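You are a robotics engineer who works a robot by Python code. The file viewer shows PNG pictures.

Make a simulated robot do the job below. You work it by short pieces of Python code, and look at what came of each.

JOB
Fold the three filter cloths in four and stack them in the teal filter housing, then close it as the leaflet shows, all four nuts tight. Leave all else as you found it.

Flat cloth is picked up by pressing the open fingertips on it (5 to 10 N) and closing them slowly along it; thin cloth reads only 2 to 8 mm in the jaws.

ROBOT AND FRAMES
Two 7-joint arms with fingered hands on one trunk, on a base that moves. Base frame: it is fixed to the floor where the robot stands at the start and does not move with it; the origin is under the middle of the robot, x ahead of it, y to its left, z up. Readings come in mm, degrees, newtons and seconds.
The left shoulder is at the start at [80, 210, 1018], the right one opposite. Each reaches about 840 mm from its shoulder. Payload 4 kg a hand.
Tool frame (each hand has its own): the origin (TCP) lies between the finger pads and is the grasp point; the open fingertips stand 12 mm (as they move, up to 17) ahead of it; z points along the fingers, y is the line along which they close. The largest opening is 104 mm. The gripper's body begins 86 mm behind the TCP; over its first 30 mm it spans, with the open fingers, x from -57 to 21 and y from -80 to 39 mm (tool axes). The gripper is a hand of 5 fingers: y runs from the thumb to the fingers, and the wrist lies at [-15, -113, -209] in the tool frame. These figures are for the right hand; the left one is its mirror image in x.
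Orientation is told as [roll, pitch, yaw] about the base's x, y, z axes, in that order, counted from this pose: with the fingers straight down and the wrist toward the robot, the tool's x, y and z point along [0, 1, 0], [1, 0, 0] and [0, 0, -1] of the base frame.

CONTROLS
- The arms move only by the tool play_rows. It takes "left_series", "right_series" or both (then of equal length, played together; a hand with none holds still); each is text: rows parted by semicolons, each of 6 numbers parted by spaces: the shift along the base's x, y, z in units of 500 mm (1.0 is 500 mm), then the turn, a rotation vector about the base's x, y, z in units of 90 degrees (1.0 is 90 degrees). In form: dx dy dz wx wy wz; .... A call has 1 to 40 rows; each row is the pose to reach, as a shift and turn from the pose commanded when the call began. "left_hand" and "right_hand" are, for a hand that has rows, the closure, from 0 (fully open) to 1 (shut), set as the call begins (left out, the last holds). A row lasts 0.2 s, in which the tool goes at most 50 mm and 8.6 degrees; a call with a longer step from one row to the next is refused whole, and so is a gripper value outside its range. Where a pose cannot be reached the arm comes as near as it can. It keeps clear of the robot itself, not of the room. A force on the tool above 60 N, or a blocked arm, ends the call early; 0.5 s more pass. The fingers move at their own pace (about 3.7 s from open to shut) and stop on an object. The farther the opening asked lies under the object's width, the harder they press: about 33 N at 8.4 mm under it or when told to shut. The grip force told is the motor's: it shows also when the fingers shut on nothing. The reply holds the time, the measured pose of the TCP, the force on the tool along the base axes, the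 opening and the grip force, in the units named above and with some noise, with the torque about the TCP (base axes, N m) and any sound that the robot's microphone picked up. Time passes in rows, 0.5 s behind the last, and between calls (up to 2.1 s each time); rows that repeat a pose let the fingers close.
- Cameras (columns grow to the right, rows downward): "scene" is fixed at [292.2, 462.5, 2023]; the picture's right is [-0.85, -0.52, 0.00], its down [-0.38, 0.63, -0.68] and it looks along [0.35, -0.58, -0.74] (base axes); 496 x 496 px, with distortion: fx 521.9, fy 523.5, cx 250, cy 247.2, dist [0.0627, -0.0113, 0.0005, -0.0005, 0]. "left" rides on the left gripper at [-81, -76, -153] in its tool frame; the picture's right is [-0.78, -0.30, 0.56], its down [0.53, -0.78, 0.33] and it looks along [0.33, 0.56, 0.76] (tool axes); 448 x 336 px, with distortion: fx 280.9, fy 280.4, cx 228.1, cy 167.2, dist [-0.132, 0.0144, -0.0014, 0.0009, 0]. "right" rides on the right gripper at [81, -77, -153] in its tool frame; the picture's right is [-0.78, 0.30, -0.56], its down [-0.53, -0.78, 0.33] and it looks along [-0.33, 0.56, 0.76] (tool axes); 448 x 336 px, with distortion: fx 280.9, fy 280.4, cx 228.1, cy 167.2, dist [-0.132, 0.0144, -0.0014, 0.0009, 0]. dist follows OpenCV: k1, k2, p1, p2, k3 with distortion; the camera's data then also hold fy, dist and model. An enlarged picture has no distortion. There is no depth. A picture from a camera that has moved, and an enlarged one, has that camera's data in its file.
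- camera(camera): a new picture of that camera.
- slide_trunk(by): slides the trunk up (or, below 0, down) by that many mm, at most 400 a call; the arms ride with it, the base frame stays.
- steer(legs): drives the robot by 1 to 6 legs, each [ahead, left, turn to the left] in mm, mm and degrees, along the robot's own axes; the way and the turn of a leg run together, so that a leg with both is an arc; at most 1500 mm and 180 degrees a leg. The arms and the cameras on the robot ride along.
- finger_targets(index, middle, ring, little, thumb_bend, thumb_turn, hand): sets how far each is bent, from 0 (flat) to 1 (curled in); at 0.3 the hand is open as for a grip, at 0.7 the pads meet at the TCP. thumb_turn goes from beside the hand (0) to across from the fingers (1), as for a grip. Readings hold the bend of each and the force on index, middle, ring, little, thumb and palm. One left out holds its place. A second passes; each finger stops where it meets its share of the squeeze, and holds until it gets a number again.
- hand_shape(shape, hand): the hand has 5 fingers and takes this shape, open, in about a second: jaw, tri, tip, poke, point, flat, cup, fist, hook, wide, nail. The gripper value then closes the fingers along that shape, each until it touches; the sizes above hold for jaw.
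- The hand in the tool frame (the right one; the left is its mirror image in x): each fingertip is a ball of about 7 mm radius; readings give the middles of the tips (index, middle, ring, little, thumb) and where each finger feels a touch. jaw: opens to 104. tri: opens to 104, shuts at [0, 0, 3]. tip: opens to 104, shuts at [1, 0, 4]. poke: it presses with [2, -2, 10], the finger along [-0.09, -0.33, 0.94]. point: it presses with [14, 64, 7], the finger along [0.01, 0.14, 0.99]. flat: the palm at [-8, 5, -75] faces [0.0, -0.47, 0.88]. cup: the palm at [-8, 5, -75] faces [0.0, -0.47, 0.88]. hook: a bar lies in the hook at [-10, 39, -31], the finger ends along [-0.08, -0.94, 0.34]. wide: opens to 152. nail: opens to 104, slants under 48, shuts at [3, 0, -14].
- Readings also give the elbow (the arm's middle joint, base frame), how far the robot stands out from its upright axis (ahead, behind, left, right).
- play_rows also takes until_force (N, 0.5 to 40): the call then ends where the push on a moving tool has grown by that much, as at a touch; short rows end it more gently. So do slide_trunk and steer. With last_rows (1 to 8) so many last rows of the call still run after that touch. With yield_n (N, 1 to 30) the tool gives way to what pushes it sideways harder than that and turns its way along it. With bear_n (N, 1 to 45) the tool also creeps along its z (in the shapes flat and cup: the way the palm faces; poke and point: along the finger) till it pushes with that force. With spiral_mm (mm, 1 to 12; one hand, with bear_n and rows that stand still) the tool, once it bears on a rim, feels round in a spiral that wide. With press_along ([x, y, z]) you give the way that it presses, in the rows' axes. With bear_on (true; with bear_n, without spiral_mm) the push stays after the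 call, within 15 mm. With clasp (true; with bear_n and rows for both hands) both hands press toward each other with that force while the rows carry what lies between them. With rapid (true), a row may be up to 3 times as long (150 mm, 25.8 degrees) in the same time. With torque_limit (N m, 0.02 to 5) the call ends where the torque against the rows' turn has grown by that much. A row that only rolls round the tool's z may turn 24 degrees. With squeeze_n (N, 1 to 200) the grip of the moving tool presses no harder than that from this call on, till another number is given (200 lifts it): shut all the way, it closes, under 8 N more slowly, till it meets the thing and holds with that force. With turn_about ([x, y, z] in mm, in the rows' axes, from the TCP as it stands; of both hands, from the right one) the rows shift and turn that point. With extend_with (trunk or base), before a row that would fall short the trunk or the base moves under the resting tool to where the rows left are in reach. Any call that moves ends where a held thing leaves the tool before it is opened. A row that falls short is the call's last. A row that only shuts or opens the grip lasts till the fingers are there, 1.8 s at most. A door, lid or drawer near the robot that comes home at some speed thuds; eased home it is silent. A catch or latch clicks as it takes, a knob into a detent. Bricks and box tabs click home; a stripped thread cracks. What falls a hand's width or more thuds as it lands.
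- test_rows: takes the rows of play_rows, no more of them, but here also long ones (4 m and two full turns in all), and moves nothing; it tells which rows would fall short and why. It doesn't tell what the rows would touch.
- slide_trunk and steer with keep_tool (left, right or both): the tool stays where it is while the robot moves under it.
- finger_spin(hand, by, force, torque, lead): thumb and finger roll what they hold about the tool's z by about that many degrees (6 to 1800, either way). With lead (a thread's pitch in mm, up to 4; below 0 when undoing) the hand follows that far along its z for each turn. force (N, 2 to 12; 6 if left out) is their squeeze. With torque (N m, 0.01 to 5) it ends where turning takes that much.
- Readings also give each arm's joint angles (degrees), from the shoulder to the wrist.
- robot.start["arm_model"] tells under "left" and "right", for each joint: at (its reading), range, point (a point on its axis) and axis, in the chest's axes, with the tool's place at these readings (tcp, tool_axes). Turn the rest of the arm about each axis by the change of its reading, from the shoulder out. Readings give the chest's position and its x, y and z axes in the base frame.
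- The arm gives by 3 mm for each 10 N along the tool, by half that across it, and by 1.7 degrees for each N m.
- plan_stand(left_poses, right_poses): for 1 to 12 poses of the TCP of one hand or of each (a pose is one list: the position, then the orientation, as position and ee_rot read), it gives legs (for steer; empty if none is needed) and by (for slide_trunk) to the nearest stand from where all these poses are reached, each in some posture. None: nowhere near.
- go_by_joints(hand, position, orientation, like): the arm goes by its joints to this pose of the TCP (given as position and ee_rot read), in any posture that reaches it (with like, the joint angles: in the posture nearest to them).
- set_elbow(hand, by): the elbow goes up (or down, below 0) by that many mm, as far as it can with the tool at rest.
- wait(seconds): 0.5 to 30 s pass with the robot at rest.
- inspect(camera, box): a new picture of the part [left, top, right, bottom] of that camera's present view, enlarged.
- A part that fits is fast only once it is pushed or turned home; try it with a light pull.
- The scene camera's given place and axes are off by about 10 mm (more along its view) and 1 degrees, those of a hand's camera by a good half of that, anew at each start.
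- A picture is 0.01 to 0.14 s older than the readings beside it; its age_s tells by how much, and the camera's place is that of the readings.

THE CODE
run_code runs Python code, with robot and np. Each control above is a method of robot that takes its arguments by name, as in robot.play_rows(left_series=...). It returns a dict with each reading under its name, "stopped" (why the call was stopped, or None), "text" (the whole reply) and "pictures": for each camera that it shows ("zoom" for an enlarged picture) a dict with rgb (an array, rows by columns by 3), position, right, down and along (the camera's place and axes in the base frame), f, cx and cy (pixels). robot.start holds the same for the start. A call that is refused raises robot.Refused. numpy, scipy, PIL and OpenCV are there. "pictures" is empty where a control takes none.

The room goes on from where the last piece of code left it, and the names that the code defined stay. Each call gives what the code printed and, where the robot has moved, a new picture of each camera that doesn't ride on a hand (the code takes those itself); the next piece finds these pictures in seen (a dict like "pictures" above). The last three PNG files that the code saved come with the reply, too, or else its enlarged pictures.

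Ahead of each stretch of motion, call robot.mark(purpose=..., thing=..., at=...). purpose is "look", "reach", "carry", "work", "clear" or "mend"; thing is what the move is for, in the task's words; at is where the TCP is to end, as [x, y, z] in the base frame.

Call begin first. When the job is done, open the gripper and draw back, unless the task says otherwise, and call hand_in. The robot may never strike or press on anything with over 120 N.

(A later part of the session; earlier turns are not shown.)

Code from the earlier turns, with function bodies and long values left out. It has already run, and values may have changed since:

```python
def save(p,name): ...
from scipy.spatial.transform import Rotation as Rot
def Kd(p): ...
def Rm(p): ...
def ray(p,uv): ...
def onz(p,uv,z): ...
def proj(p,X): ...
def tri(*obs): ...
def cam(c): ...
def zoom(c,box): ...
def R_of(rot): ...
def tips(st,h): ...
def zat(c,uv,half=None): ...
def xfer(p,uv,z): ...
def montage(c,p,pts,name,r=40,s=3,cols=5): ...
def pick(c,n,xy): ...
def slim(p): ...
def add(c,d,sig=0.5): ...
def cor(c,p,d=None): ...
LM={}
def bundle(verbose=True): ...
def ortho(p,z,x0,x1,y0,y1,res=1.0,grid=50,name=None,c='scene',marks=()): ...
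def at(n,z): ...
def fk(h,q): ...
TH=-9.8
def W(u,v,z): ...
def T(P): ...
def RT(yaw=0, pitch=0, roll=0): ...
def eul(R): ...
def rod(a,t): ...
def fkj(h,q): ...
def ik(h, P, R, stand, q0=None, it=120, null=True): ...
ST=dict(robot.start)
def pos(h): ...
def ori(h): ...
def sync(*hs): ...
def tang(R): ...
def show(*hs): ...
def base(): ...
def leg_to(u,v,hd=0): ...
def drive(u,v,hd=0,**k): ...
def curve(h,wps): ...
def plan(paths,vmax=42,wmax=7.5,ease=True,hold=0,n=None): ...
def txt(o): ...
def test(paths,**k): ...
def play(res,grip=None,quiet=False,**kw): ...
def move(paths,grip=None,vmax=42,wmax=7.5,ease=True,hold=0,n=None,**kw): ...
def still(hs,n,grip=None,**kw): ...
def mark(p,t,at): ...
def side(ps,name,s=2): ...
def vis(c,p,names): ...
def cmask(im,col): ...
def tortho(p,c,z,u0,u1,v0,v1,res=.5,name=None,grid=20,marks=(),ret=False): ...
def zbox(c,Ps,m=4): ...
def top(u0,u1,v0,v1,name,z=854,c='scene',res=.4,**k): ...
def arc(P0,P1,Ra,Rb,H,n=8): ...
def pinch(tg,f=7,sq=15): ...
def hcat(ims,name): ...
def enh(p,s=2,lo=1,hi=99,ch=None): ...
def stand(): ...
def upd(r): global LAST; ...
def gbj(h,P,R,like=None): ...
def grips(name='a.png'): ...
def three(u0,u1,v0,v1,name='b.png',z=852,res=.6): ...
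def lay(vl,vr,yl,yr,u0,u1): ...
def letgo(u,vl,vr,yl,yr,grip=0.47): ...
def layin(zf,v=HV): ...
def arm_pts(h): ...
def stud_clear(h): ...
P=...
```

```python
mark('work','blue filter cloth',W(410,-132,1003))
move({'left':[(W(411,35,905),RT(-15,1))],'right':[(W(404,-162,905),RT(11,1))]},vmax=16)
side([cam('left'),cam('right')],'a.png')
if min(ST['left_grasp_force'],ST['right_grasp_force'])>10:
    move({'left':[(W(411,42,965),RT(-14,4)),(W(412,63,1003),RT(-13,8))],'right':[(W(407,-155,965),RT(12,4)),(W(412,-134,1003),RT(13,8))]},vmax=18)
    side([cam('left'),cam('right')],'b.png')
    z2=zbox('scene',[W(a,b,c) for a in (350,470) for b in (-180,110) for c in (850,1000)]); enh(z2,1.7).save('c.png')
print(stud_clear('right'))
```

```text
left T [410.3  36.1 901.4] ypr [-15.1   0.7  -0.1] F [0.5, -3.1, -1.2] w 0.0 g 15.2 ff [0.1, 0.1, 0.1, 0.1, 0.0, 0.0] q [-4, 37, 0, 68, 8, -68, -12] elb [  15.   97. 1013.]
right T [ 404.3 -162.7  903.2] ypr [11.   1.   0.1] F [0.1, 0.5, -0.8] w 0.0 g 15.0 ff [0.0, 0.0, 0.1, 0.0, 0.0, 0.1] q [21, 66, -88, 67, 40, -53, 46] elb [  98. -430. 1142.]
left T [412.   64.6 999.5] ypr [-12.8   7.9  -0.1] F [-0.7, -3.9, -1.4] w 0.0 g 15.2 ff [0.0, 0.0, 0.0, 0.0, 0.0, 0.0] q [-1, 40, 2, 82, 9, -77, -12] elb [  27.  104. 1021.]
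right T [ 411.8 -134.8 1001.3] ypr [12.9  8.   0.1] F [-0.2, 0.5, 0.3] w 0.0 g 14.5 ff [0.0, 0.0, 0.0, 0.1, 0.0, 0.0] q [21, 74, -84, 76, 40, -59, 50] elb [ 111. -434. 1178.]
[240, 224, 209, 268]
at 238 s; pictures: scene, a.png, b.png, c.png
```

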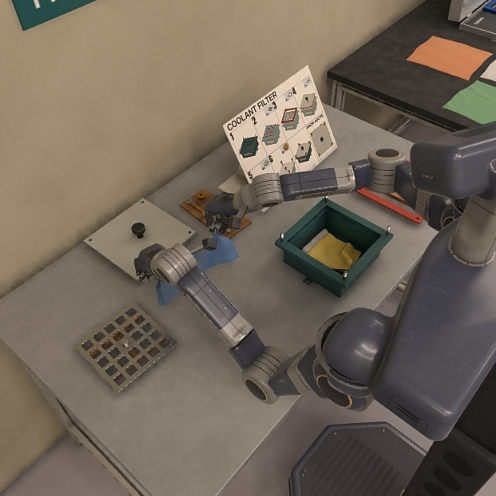

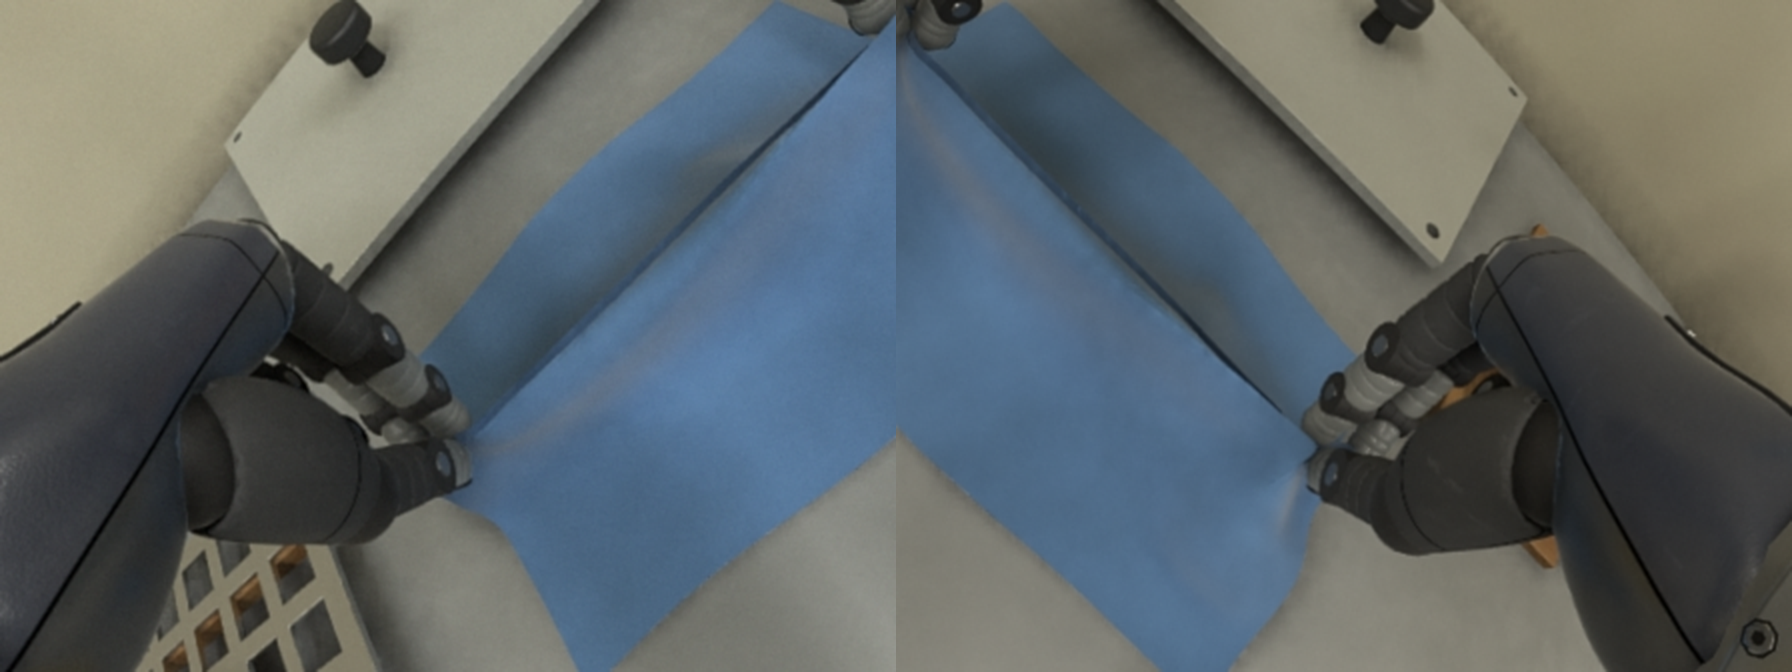

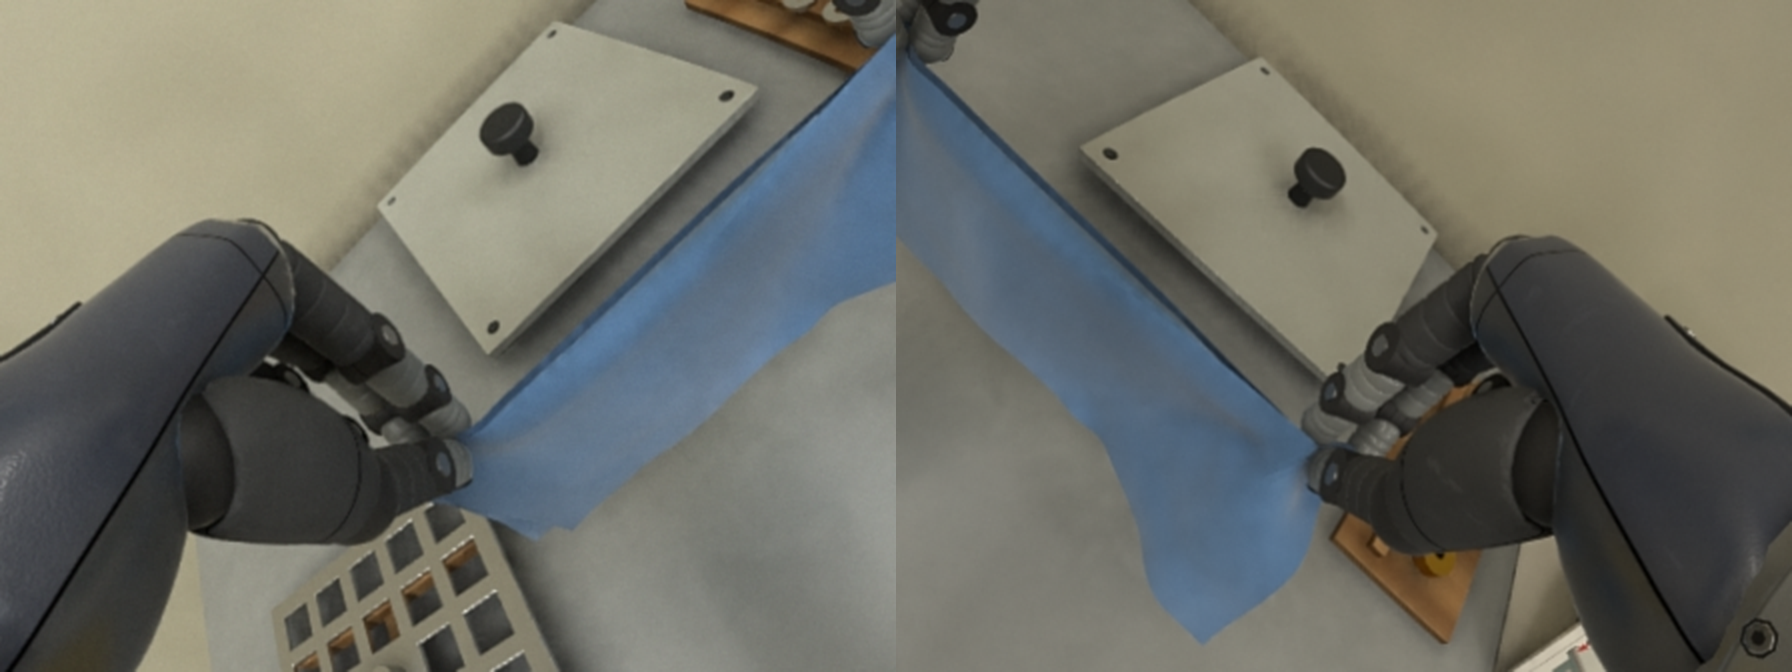

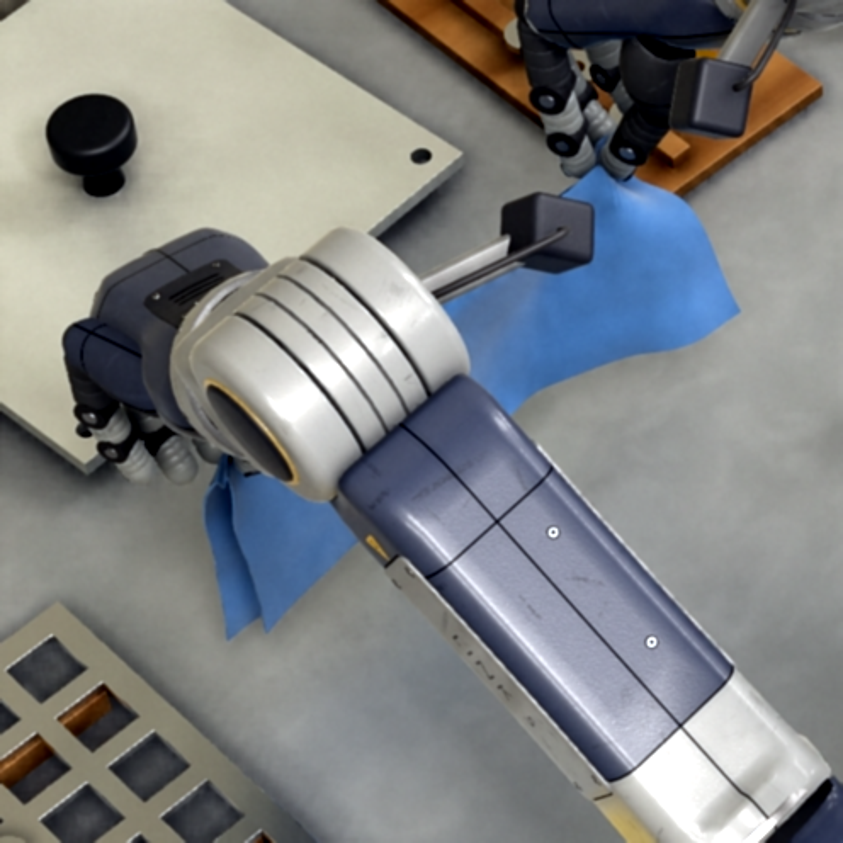

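```python
mark('work','blue filter cloth',W(378,-143,872))
pts=[(300,1005,8),(215,1000,8),(218,979,6),(262,955,3),(322,908,-2),(378,872,-6)]
P={h:[(W(u,v,z),RT(y,p)) for u,z,p in pts] for h,v,y in (('left',54,-13),('right',-143,13))}
test(P,vmax=22); move(P,vmax=22)
side([cam('left'),cam('right')],'c.png')
mark('clear','blue filter cloth',W(380,-150,935))
move({'left':[(W(379,54,874),None),(W(383,54,884),None),(W(385,59,940),RT(-13,3))],'right':[(W(379,-143,874),None),(W(383,-143,884),None),(W(385,-148,940),RT(13,3))]},grip=0.55,vmax=10)
three(230,450,-220,120,'a.png',z=853)
side([cam('left'),cam('right')],'b.png')
```

```text
21 rows: every row is in reach
left fingertips at the last pose, as now bent (base frame): [[892.0, -102.0, 863.0], [895.0, -87.0, 864.0], [899.0, -70.0, 869.0], [907.0, -57.0, 880.0], [882.0, -92.0, 865.0]]
right fingertips at the last pose, as now bent (base frame): [[856.0, -286.0, 865.0], [860.0, -306.0, 865.0], [855.0, -323.0, 869.0], [859.0, -337.0, 882.0], [844.0, -295.0, 868.0]]
left T [377.3  55.4 869.2] ypr [-13.2  -5.9  -0.2] F [-0.4, -4.0, 0.6] w 0.0 g 15.0 ff [0.0, 0.1, 0.0, 0.0, 0.0, 0.1] q [-2, 34, 0, 69, 6, -72, -12] elb [   0.  101. 1005.]
right T [ 376.7 -143.5  870.4] ypr [12.9 -6.  -0. ] F [-0.3, 1.6, -0.2] w 0.0 g 14.8 ff [0.0, 0.0, 0.0, 0.0, 0.0, 0.0] q [17, 65, -90, 64, 46, -55, 44] elb [ 105. -412. 1139.]
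left T [385.4  61.7 937. ] ypr [-13.    2.9  -0.1] F [0.6, -0.8, -1.3] w 46.2 g 0.1 ff [0.0, 0.1, 0.0, 0.0, 0.0, 0.1] q [-1, 33, 1, 81, 8, -75, -12] elb [  -2.  103. 1003.]
right T [ 385.5 -149.7  938. ] ypr [12.8  2.7  0. ] F [-0.2, -2.0, -0.5] w 46.6 g 0.0 ff [0.1, 0.0, 0.0, 0.0, 0.0, 0.0] q [23, 70, -90, 76, 40, -57, 50] elb [ 100. -443. 1161.]
at 245 s; pictures: scene, c.png, a.png, b.png
```

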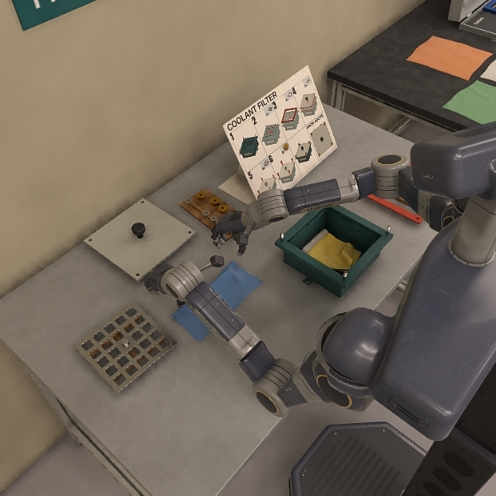

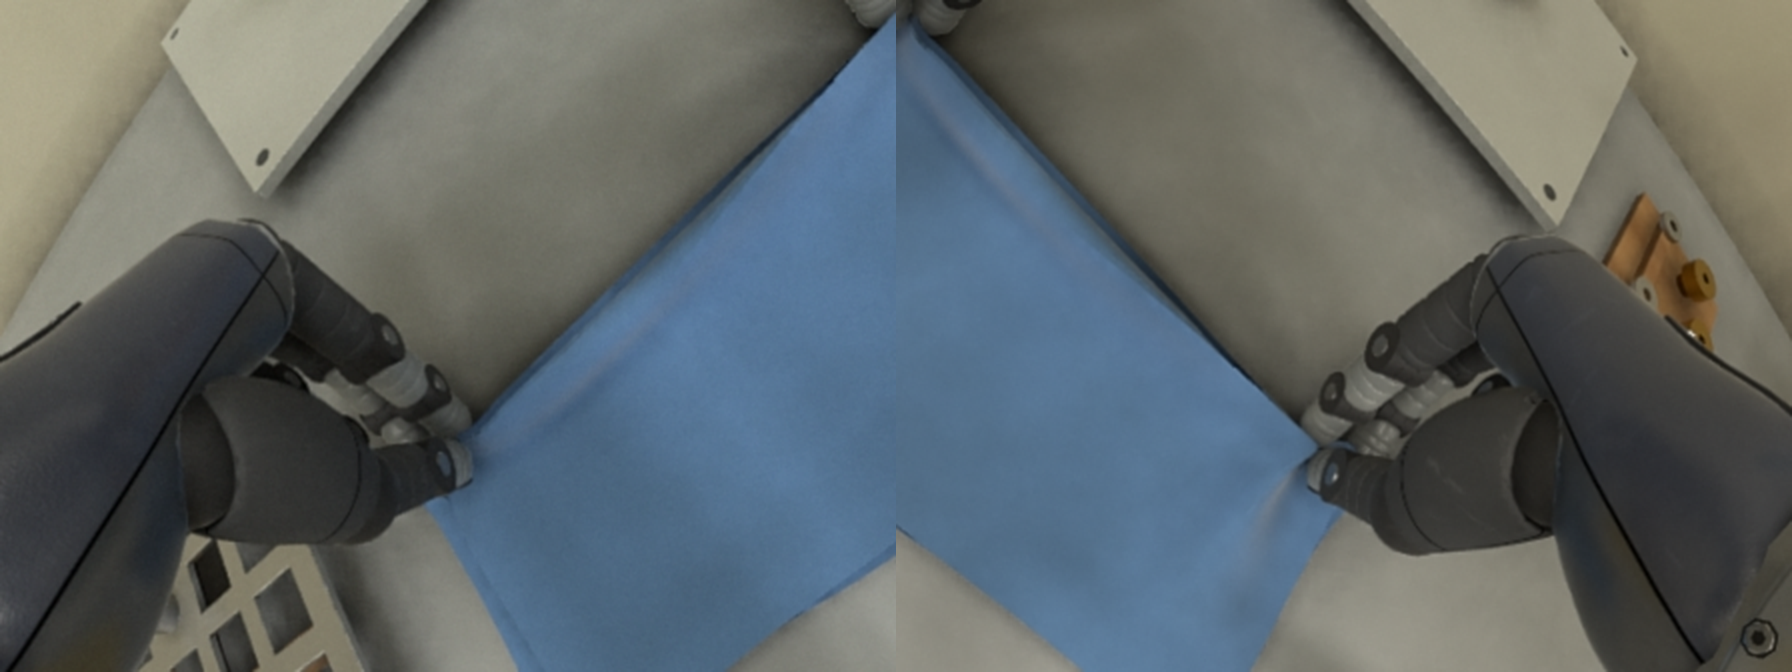

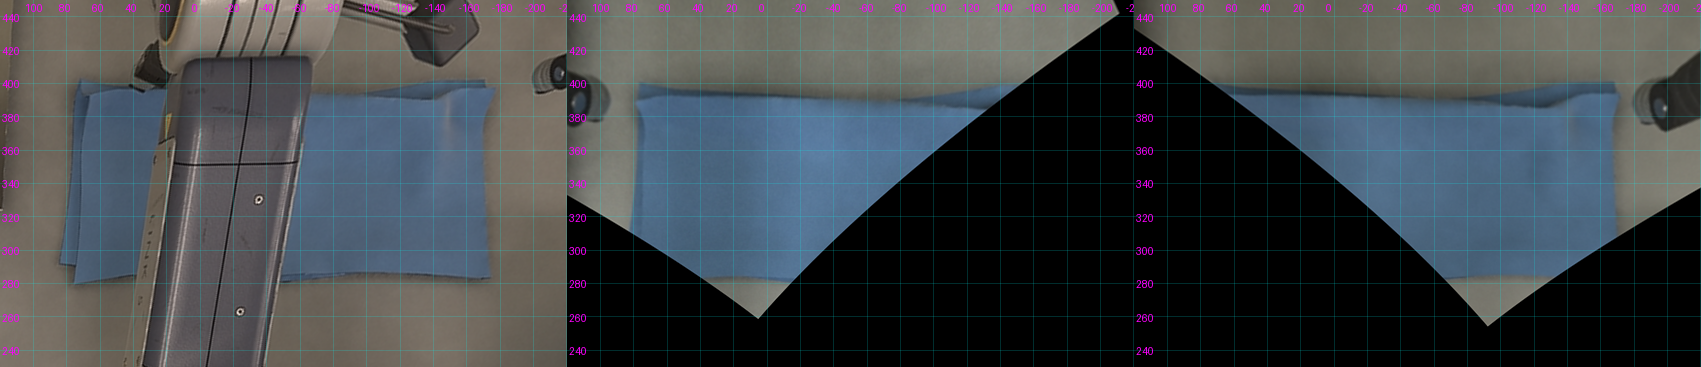

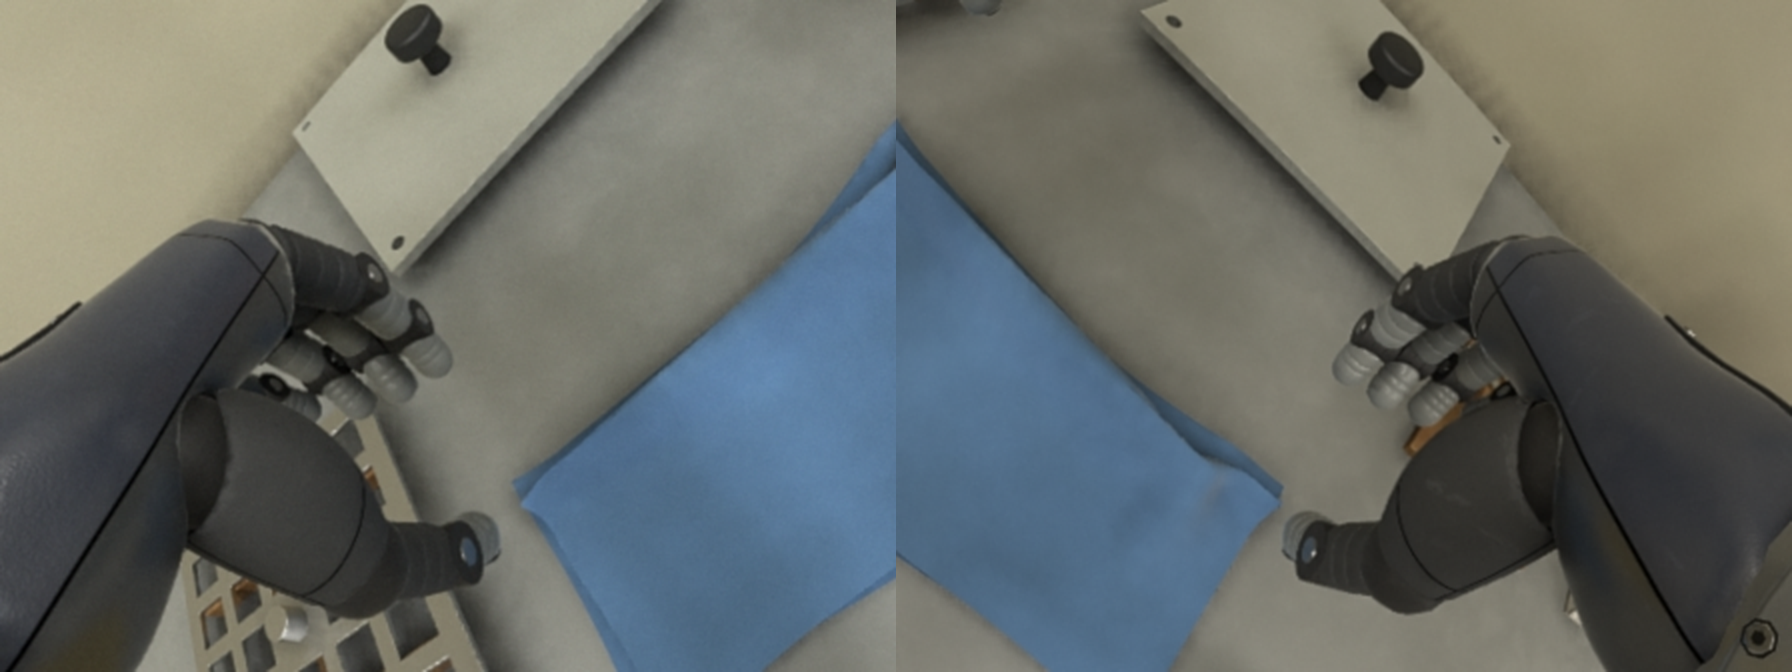

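```python
mark('reach','blue filter cloth',W(336,-51,863))
P={'right':[(W(340,-290,1060),RT(10,4)),(W(240,-600,1090),RT(3,5)),(W(200,-700,1090),RT(0,5))],'left':[(W(365,35,955),RT(-40,2)),(W(338,-45,925),RT(-86,0)),(W(336,-51,878),RT(-90))]}
test(P); move(P,grip=0.47)
d=W(336,-51,0)-pos('left'); d[2]=0
pinch({'left':[(W(336,-51,865)+d,None)]},f=9)
print(ST['left_fingertips'])
side([zoom('left',[150,140,330,275]),cam('left')],'b.png')
top(250,430,-210,110,'a.png',z=853,res=.3)
```

```text
17 rows: every row is in reach
left fingertips at the last pose, as now bent (base frame): [[818.0, -220.0, 871.0], [834.0, -223.0, 871.0], [851.0, -227.0, 875.0], [865.0, -232.0, 887.0], [834.0, -160.0, 872.0]]
right fingertips at the last pose, as now bent (base frame): [[615.0, -813.0, 1087.0], [612.0, -830.0, 1087.0], [609.0, -846.0, 1091.0], [607.0, -860.0, 1103.0], [553.0, -808.0, 1082.0]]
right T [ 199.8 -703.2 1088.4] ypr [ 0.1  5.1 -0.1] F [-1.4, -2.1, 1.5] w 53.5 g 0.1 ff [0.1, 0.0, 0.0, 0.0, 0.0, 0.0] q [96, 78, -69, 73, 91, -68, -28] elb [-198. -601. 1199.]
left T [335.8 -49.  874.4] ypr [-90.    0.2   0. ] F [0.5, -1.7, 1.7] w 53.5 g 0.0 ff [0.0, 0.0, 0.1, 0.0, 0.0, 0.0] q [-1, 46, -7, 49, 42, -89, -82] elb [  53.  105. 1043.]
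left T [337.6 -52.6 862.8] ypr [-90.1   0.4   0.2] F [-1.0, -1.0, 8.0] w 0.0 g 15.0 ff [0.0, 0.1, 0.1, 0.0, 0.1, 0.1] q [-2, 46, -7, 46, 42, -87, -84] elb [  54.  103. 1043.]
[[-7.7, 5.4, 4.7], [11.0, 4.0, 4.8], [28.5, -0.3, 0.5], [42.9, 1.3, -13.2], [0.0, -10.3, 4.3]]
at 254 s; pictures: scene, b.png, a.png
```

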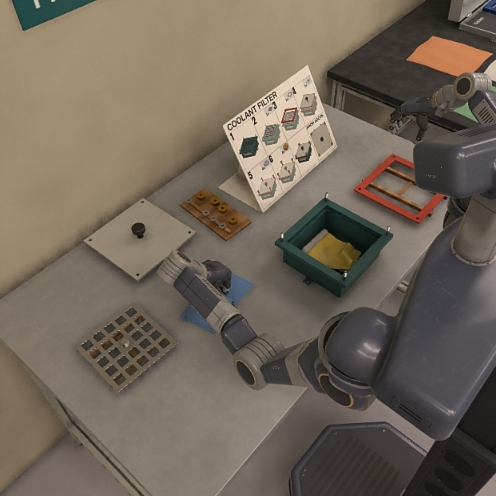

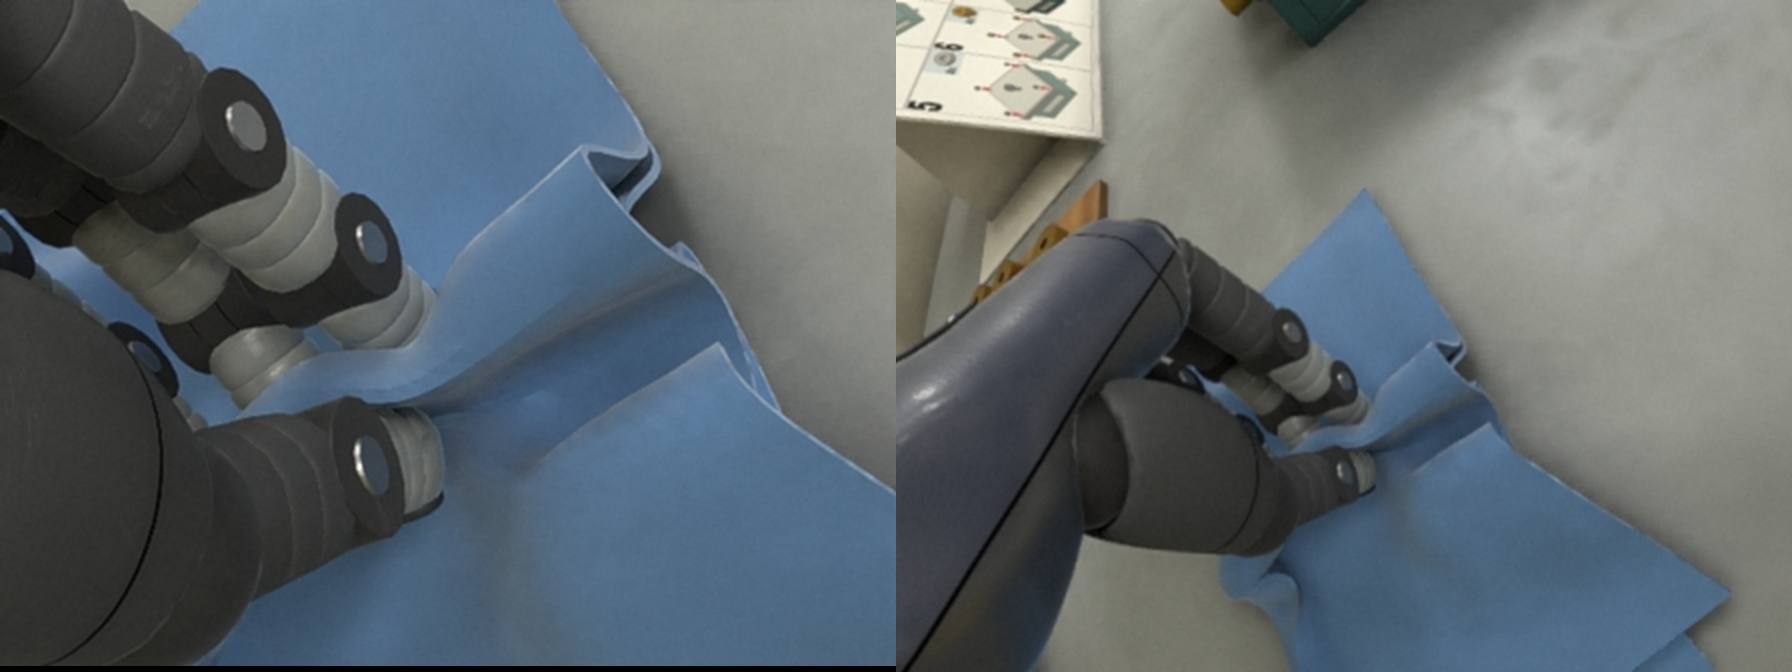

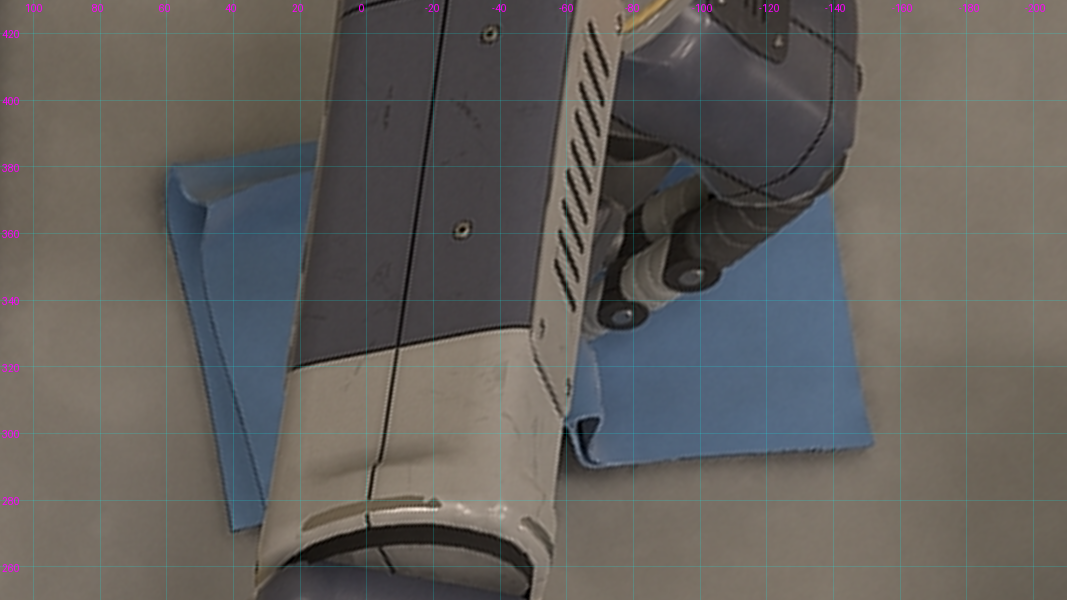

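```python
def layin_l(zf,u=186):
    return [(W(u,-228,1015),RT(-90,4)),(W(u,-273,985),RT(-90,3)),(W(u,-318,952),RT(-90,0)),(W(u,-360,(905+zf+25)/2+4),RT(-90,-3)),(W(u,-393,zf),RT(-90,-5))]
mark('work','blue filter cloth',W(325,-55,1005))
move({'left':[(W(337,-52,960),None),(W(325,-58,1005),RT(-90))]},vmax=20)
z2=zbox('scene',[W(a,b,c) for a in (250,400) for b in (-130,20) for c in (850,1020)]); hcat([enh(z2,1.4),enh(cam('left'),2)],'b.png')
if ST['left_grasp_force']>10:
    CARRY={'left':[(W(235,-115,1030),RT(-90,2)),(W(188,-180,1035),RT(-90,4)),(W(186,-208,1028),RT(-90,4))]}
    test({'left':CARRY['left']+layin_l(902)},vmax=30)
    mark('carry','blue filter cloth',W(186,-393,902))
    move(CARRY,vmax=30)
    z2=zbox('scene',[W(a,b,c) for a in (70,300) for b in (-400,-150) for c in (850,1050)]); hcat([enh(z2,1.5),enh(cam('left'),2)],'a.png')
```

```text
left T [ 324.2  -55.4 1002.2] ypr [-90.    0.1   0. ] F [0.1, -1.1, -1.6] w 0.0 g 15.3 ff [0.0, 0.0, 0.0, 0.0, 0.0, 0.1] q [-2, 52, -6, 63, 44, -105, -68] elb [  76.  101. 1067.]
17 rows: every row is in reach
left fingertips at the last pose, as now bent (base frame): [[612.0, -507.0, 894.0], [631.0, -510.0, 894.0], [649.0, -508.0, 899.0], [663.0, -513.0, 912.0], [622.0, -493.0, 896.0]]
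left T [ 184.5 -205.2 1025.4] ypr [-89.9   3.7  -0.2] F [1.6, 0.1, 0.2] w 0.0 g 14.9 ff [0.0, 0.0, 0.0, 0.0, 0.1, 0.0] q [-20, 39, -10, 91, 42, -101, -41] elb [  17.   49. 1022.]
at 260 s; pictures: scene, b.png, a.png
```

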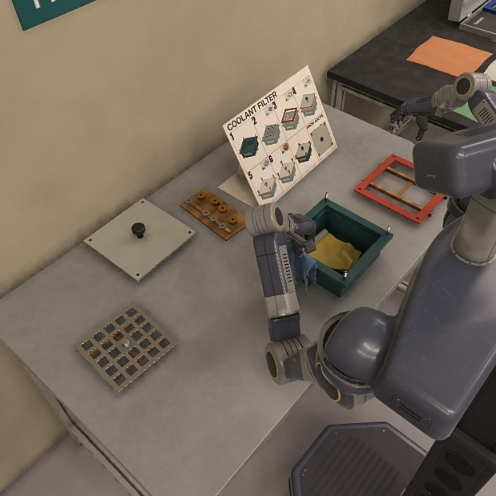

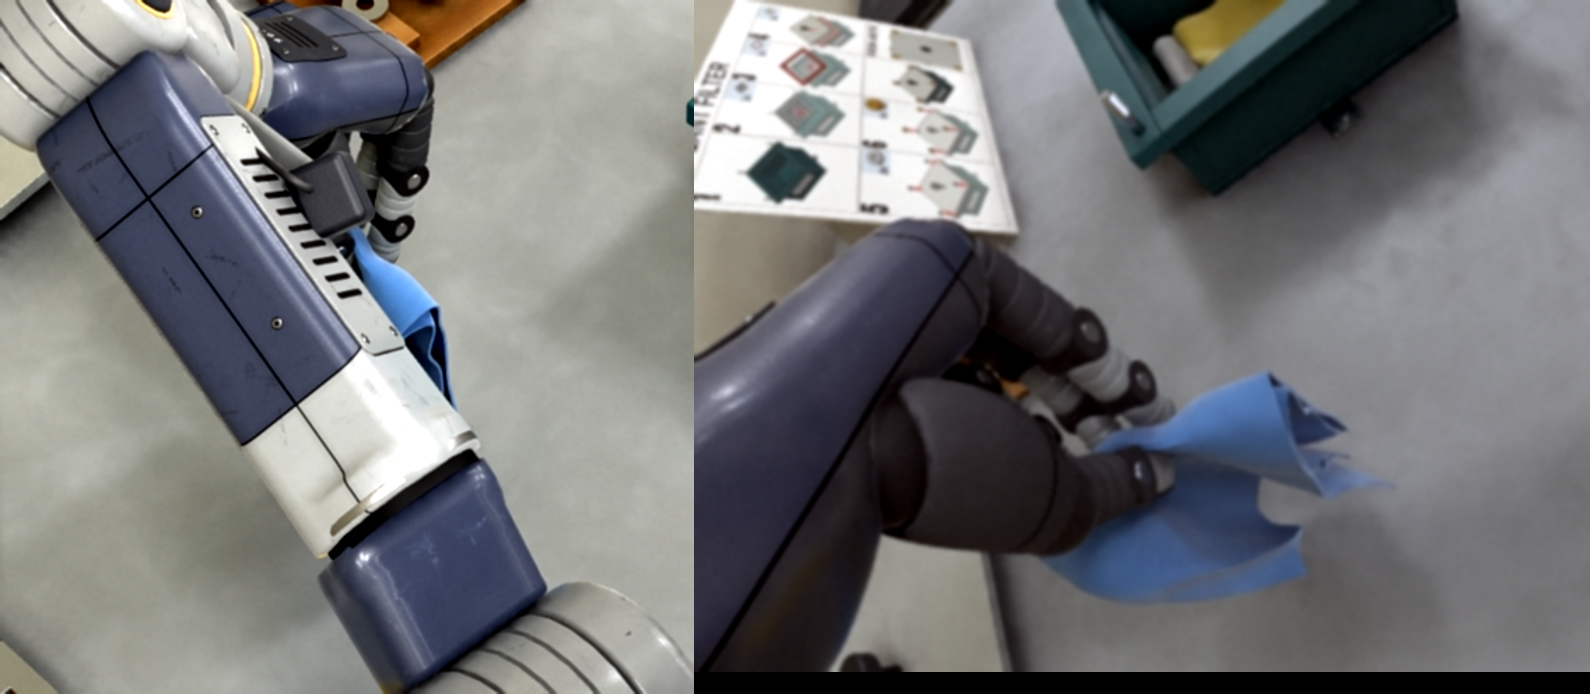

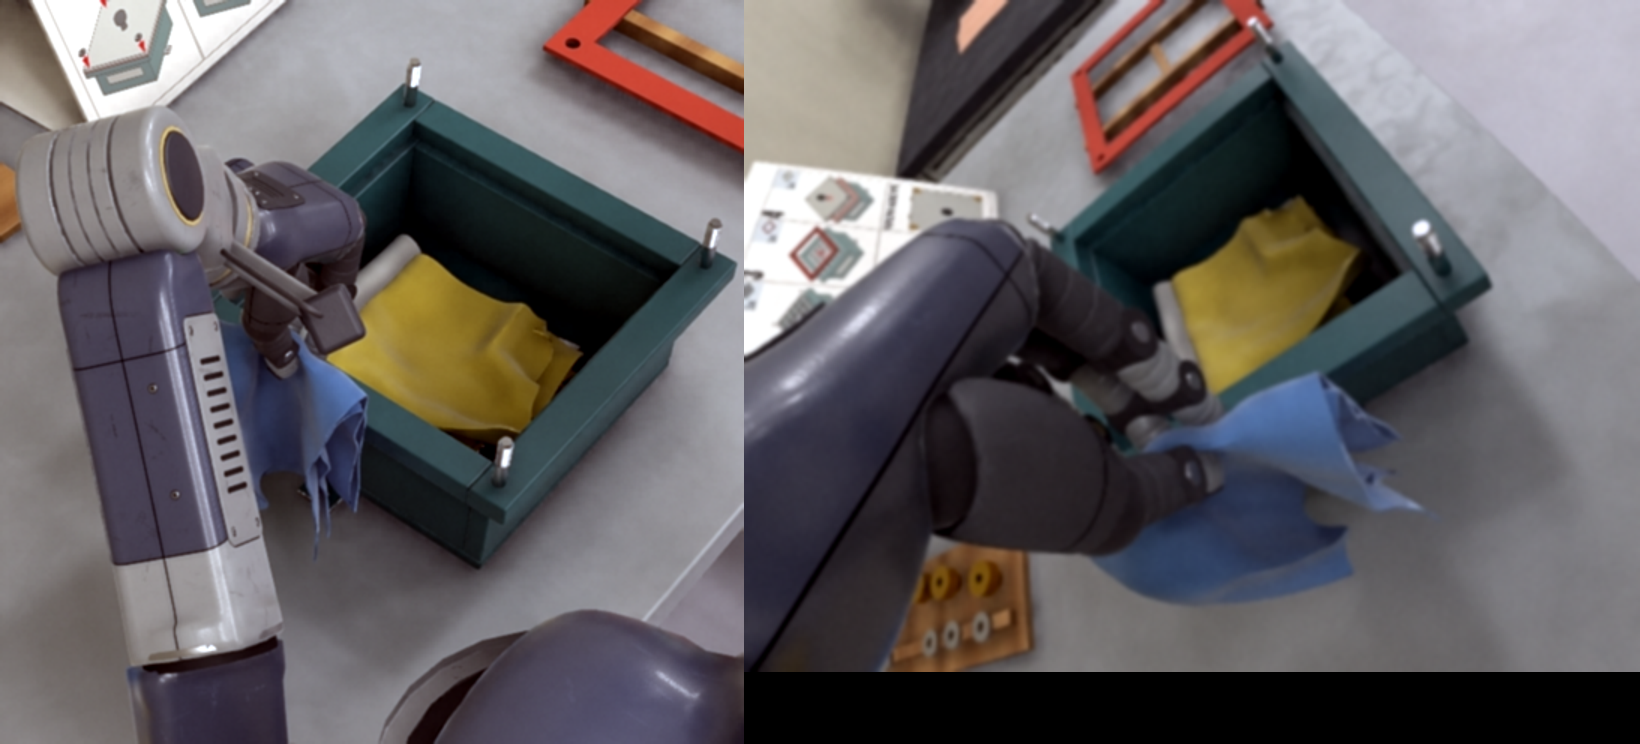

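```python
pl=cam('left'); montage('left',pl,vis('left',pl,['s_nl','s_nr','s_fr','k_fl','k_fr','k_nl','n1','w1','w2']),'c.png',r=36,s=3,cols=9)
move({'left':layin_l(902)},vmax=17)
print(stud_clear('left'))
z2=zbox('scene',[W(a,b,c) for a in (60,300) for b in (-480,-250) for c in (850,980)]); hcat([enh(z2,1.7),enh(cam('left'),2)],'a.png')
```

```text
left T [ 184.6 -390.5  898.6] ypr [-90.3  -4.9   0.1] F [0.1, 0.1, 0.3] w 0.0 g 14.5 ff [0.1, 0.0, 0.0, 0.0, 0.0, 0.1] q [-43, 55, -18, 40, 34, -68, -39] elb [  27.  -48. 1078.]
[150, 173, 254, 245]
at 264 s; pictures: scene, c.png, a.png
```

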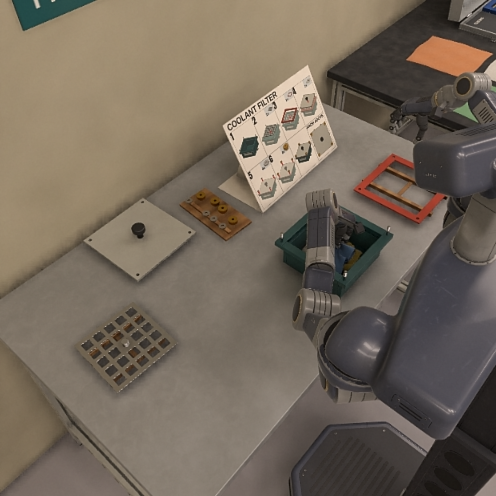

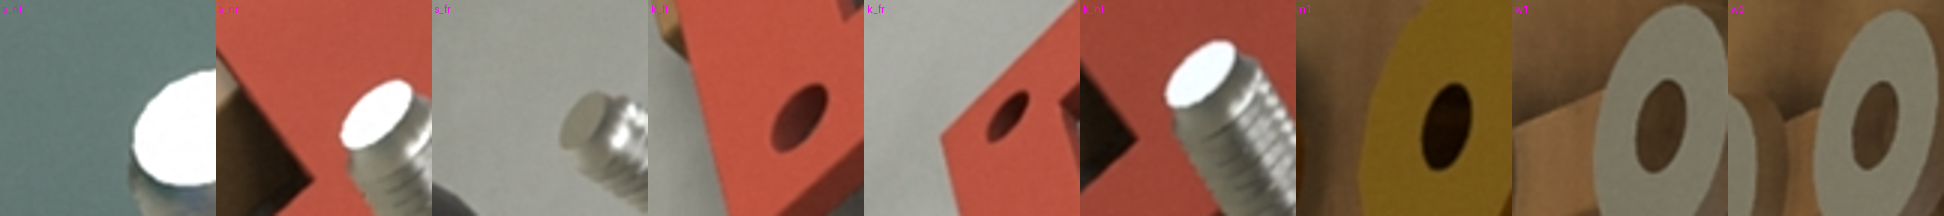

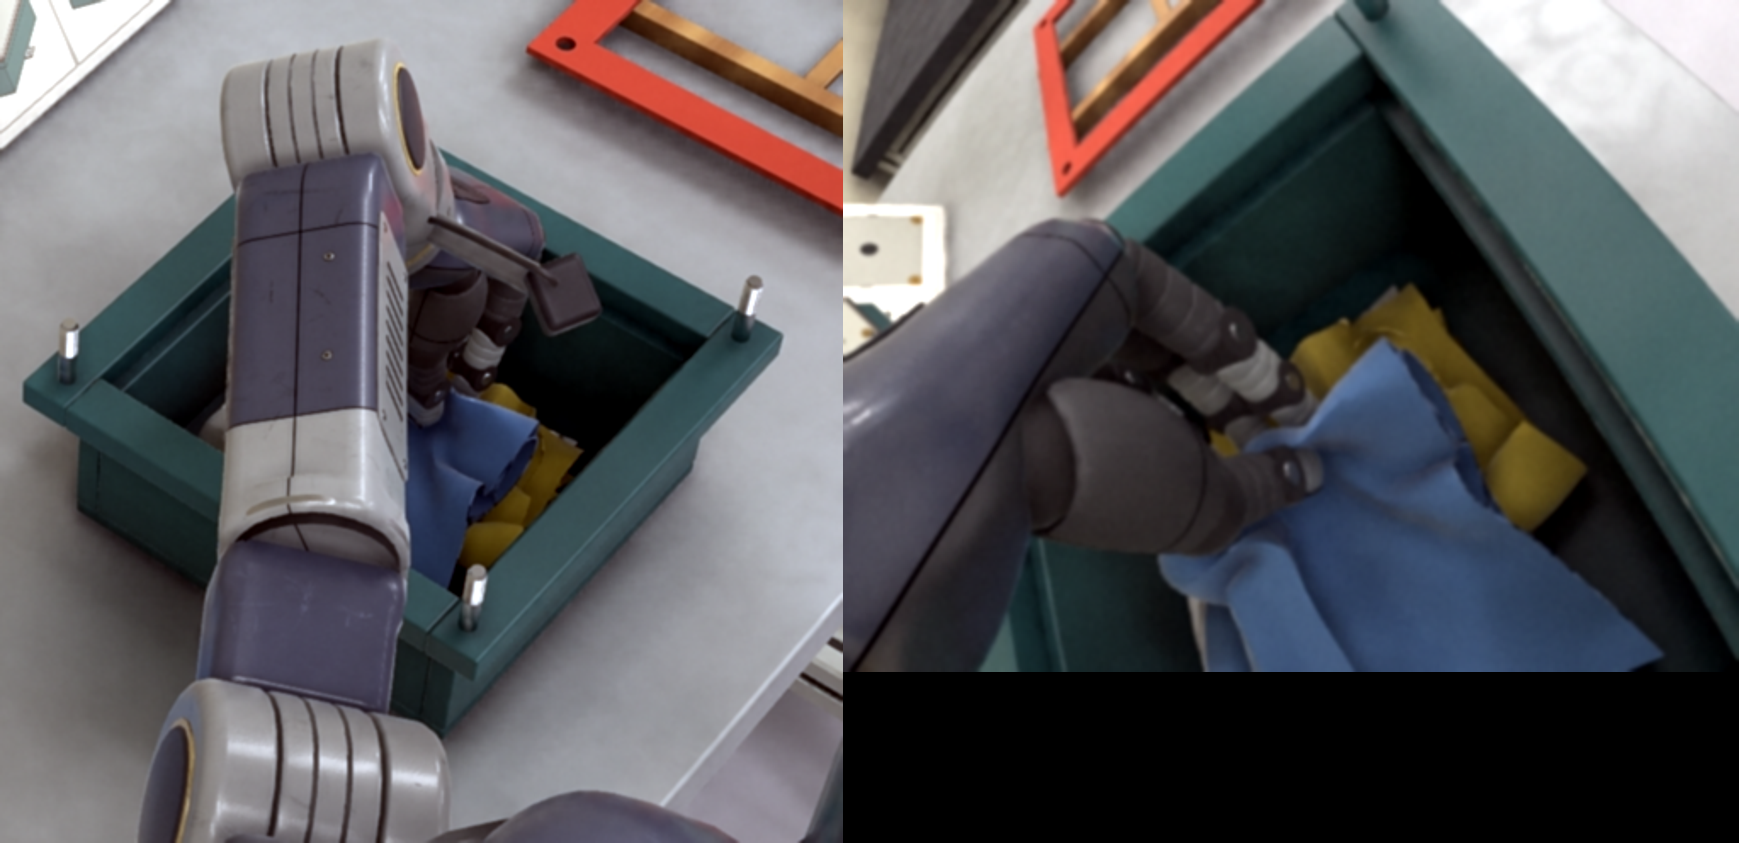

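```python
move({'left':[(W(186,-400,900),RT(-90,-1))]},vmax=6,quiet=True)
mark('clear','blue filter cloth',W(200,-300,1060))
move({'left':[(W(186,-400,902),None),(W(186,-402,912),RT(-90,0)),(W(186,-402,935),RT(-90,2))]},grip=0.8,vmax=9,quiet=True)
move({'left':[(W(187,-395,985),RT(-90,3)),(W(215,-290,1060),RT(-80,3))]},vmax=35)
z2=zbox('scene',[W(a,b,c) for a in (90,290) for b in (-470,-260) for c in (860,950)]); hcat([enh(z2,1.7),enh(cam('left'),2)],'a.png')
pr=zbox('left',[W(a,b,880) for a in (90,285) for b in (-465,-265)]); hcat([tortho(pr,'left',880,80,300,-475,-255,.3),tortho(z2,'scene',880,80,300,-475,-255,.3)],'b.png')
```

```text
left T [ 213.5 -287.2 1056.6] ypr [-80.    3.   -0.1] F [-0.1, -2.0, 0.5] w 19.9 g 0.0 ff [0.0, 0.1, 0.0, 0.1, 0.0, 0.1] q [-29, 51, -12, 78, 34, -93, -27] elb [  47.    3. 1063.]
at 268 s; pictures: scene, a.png, b.png
```

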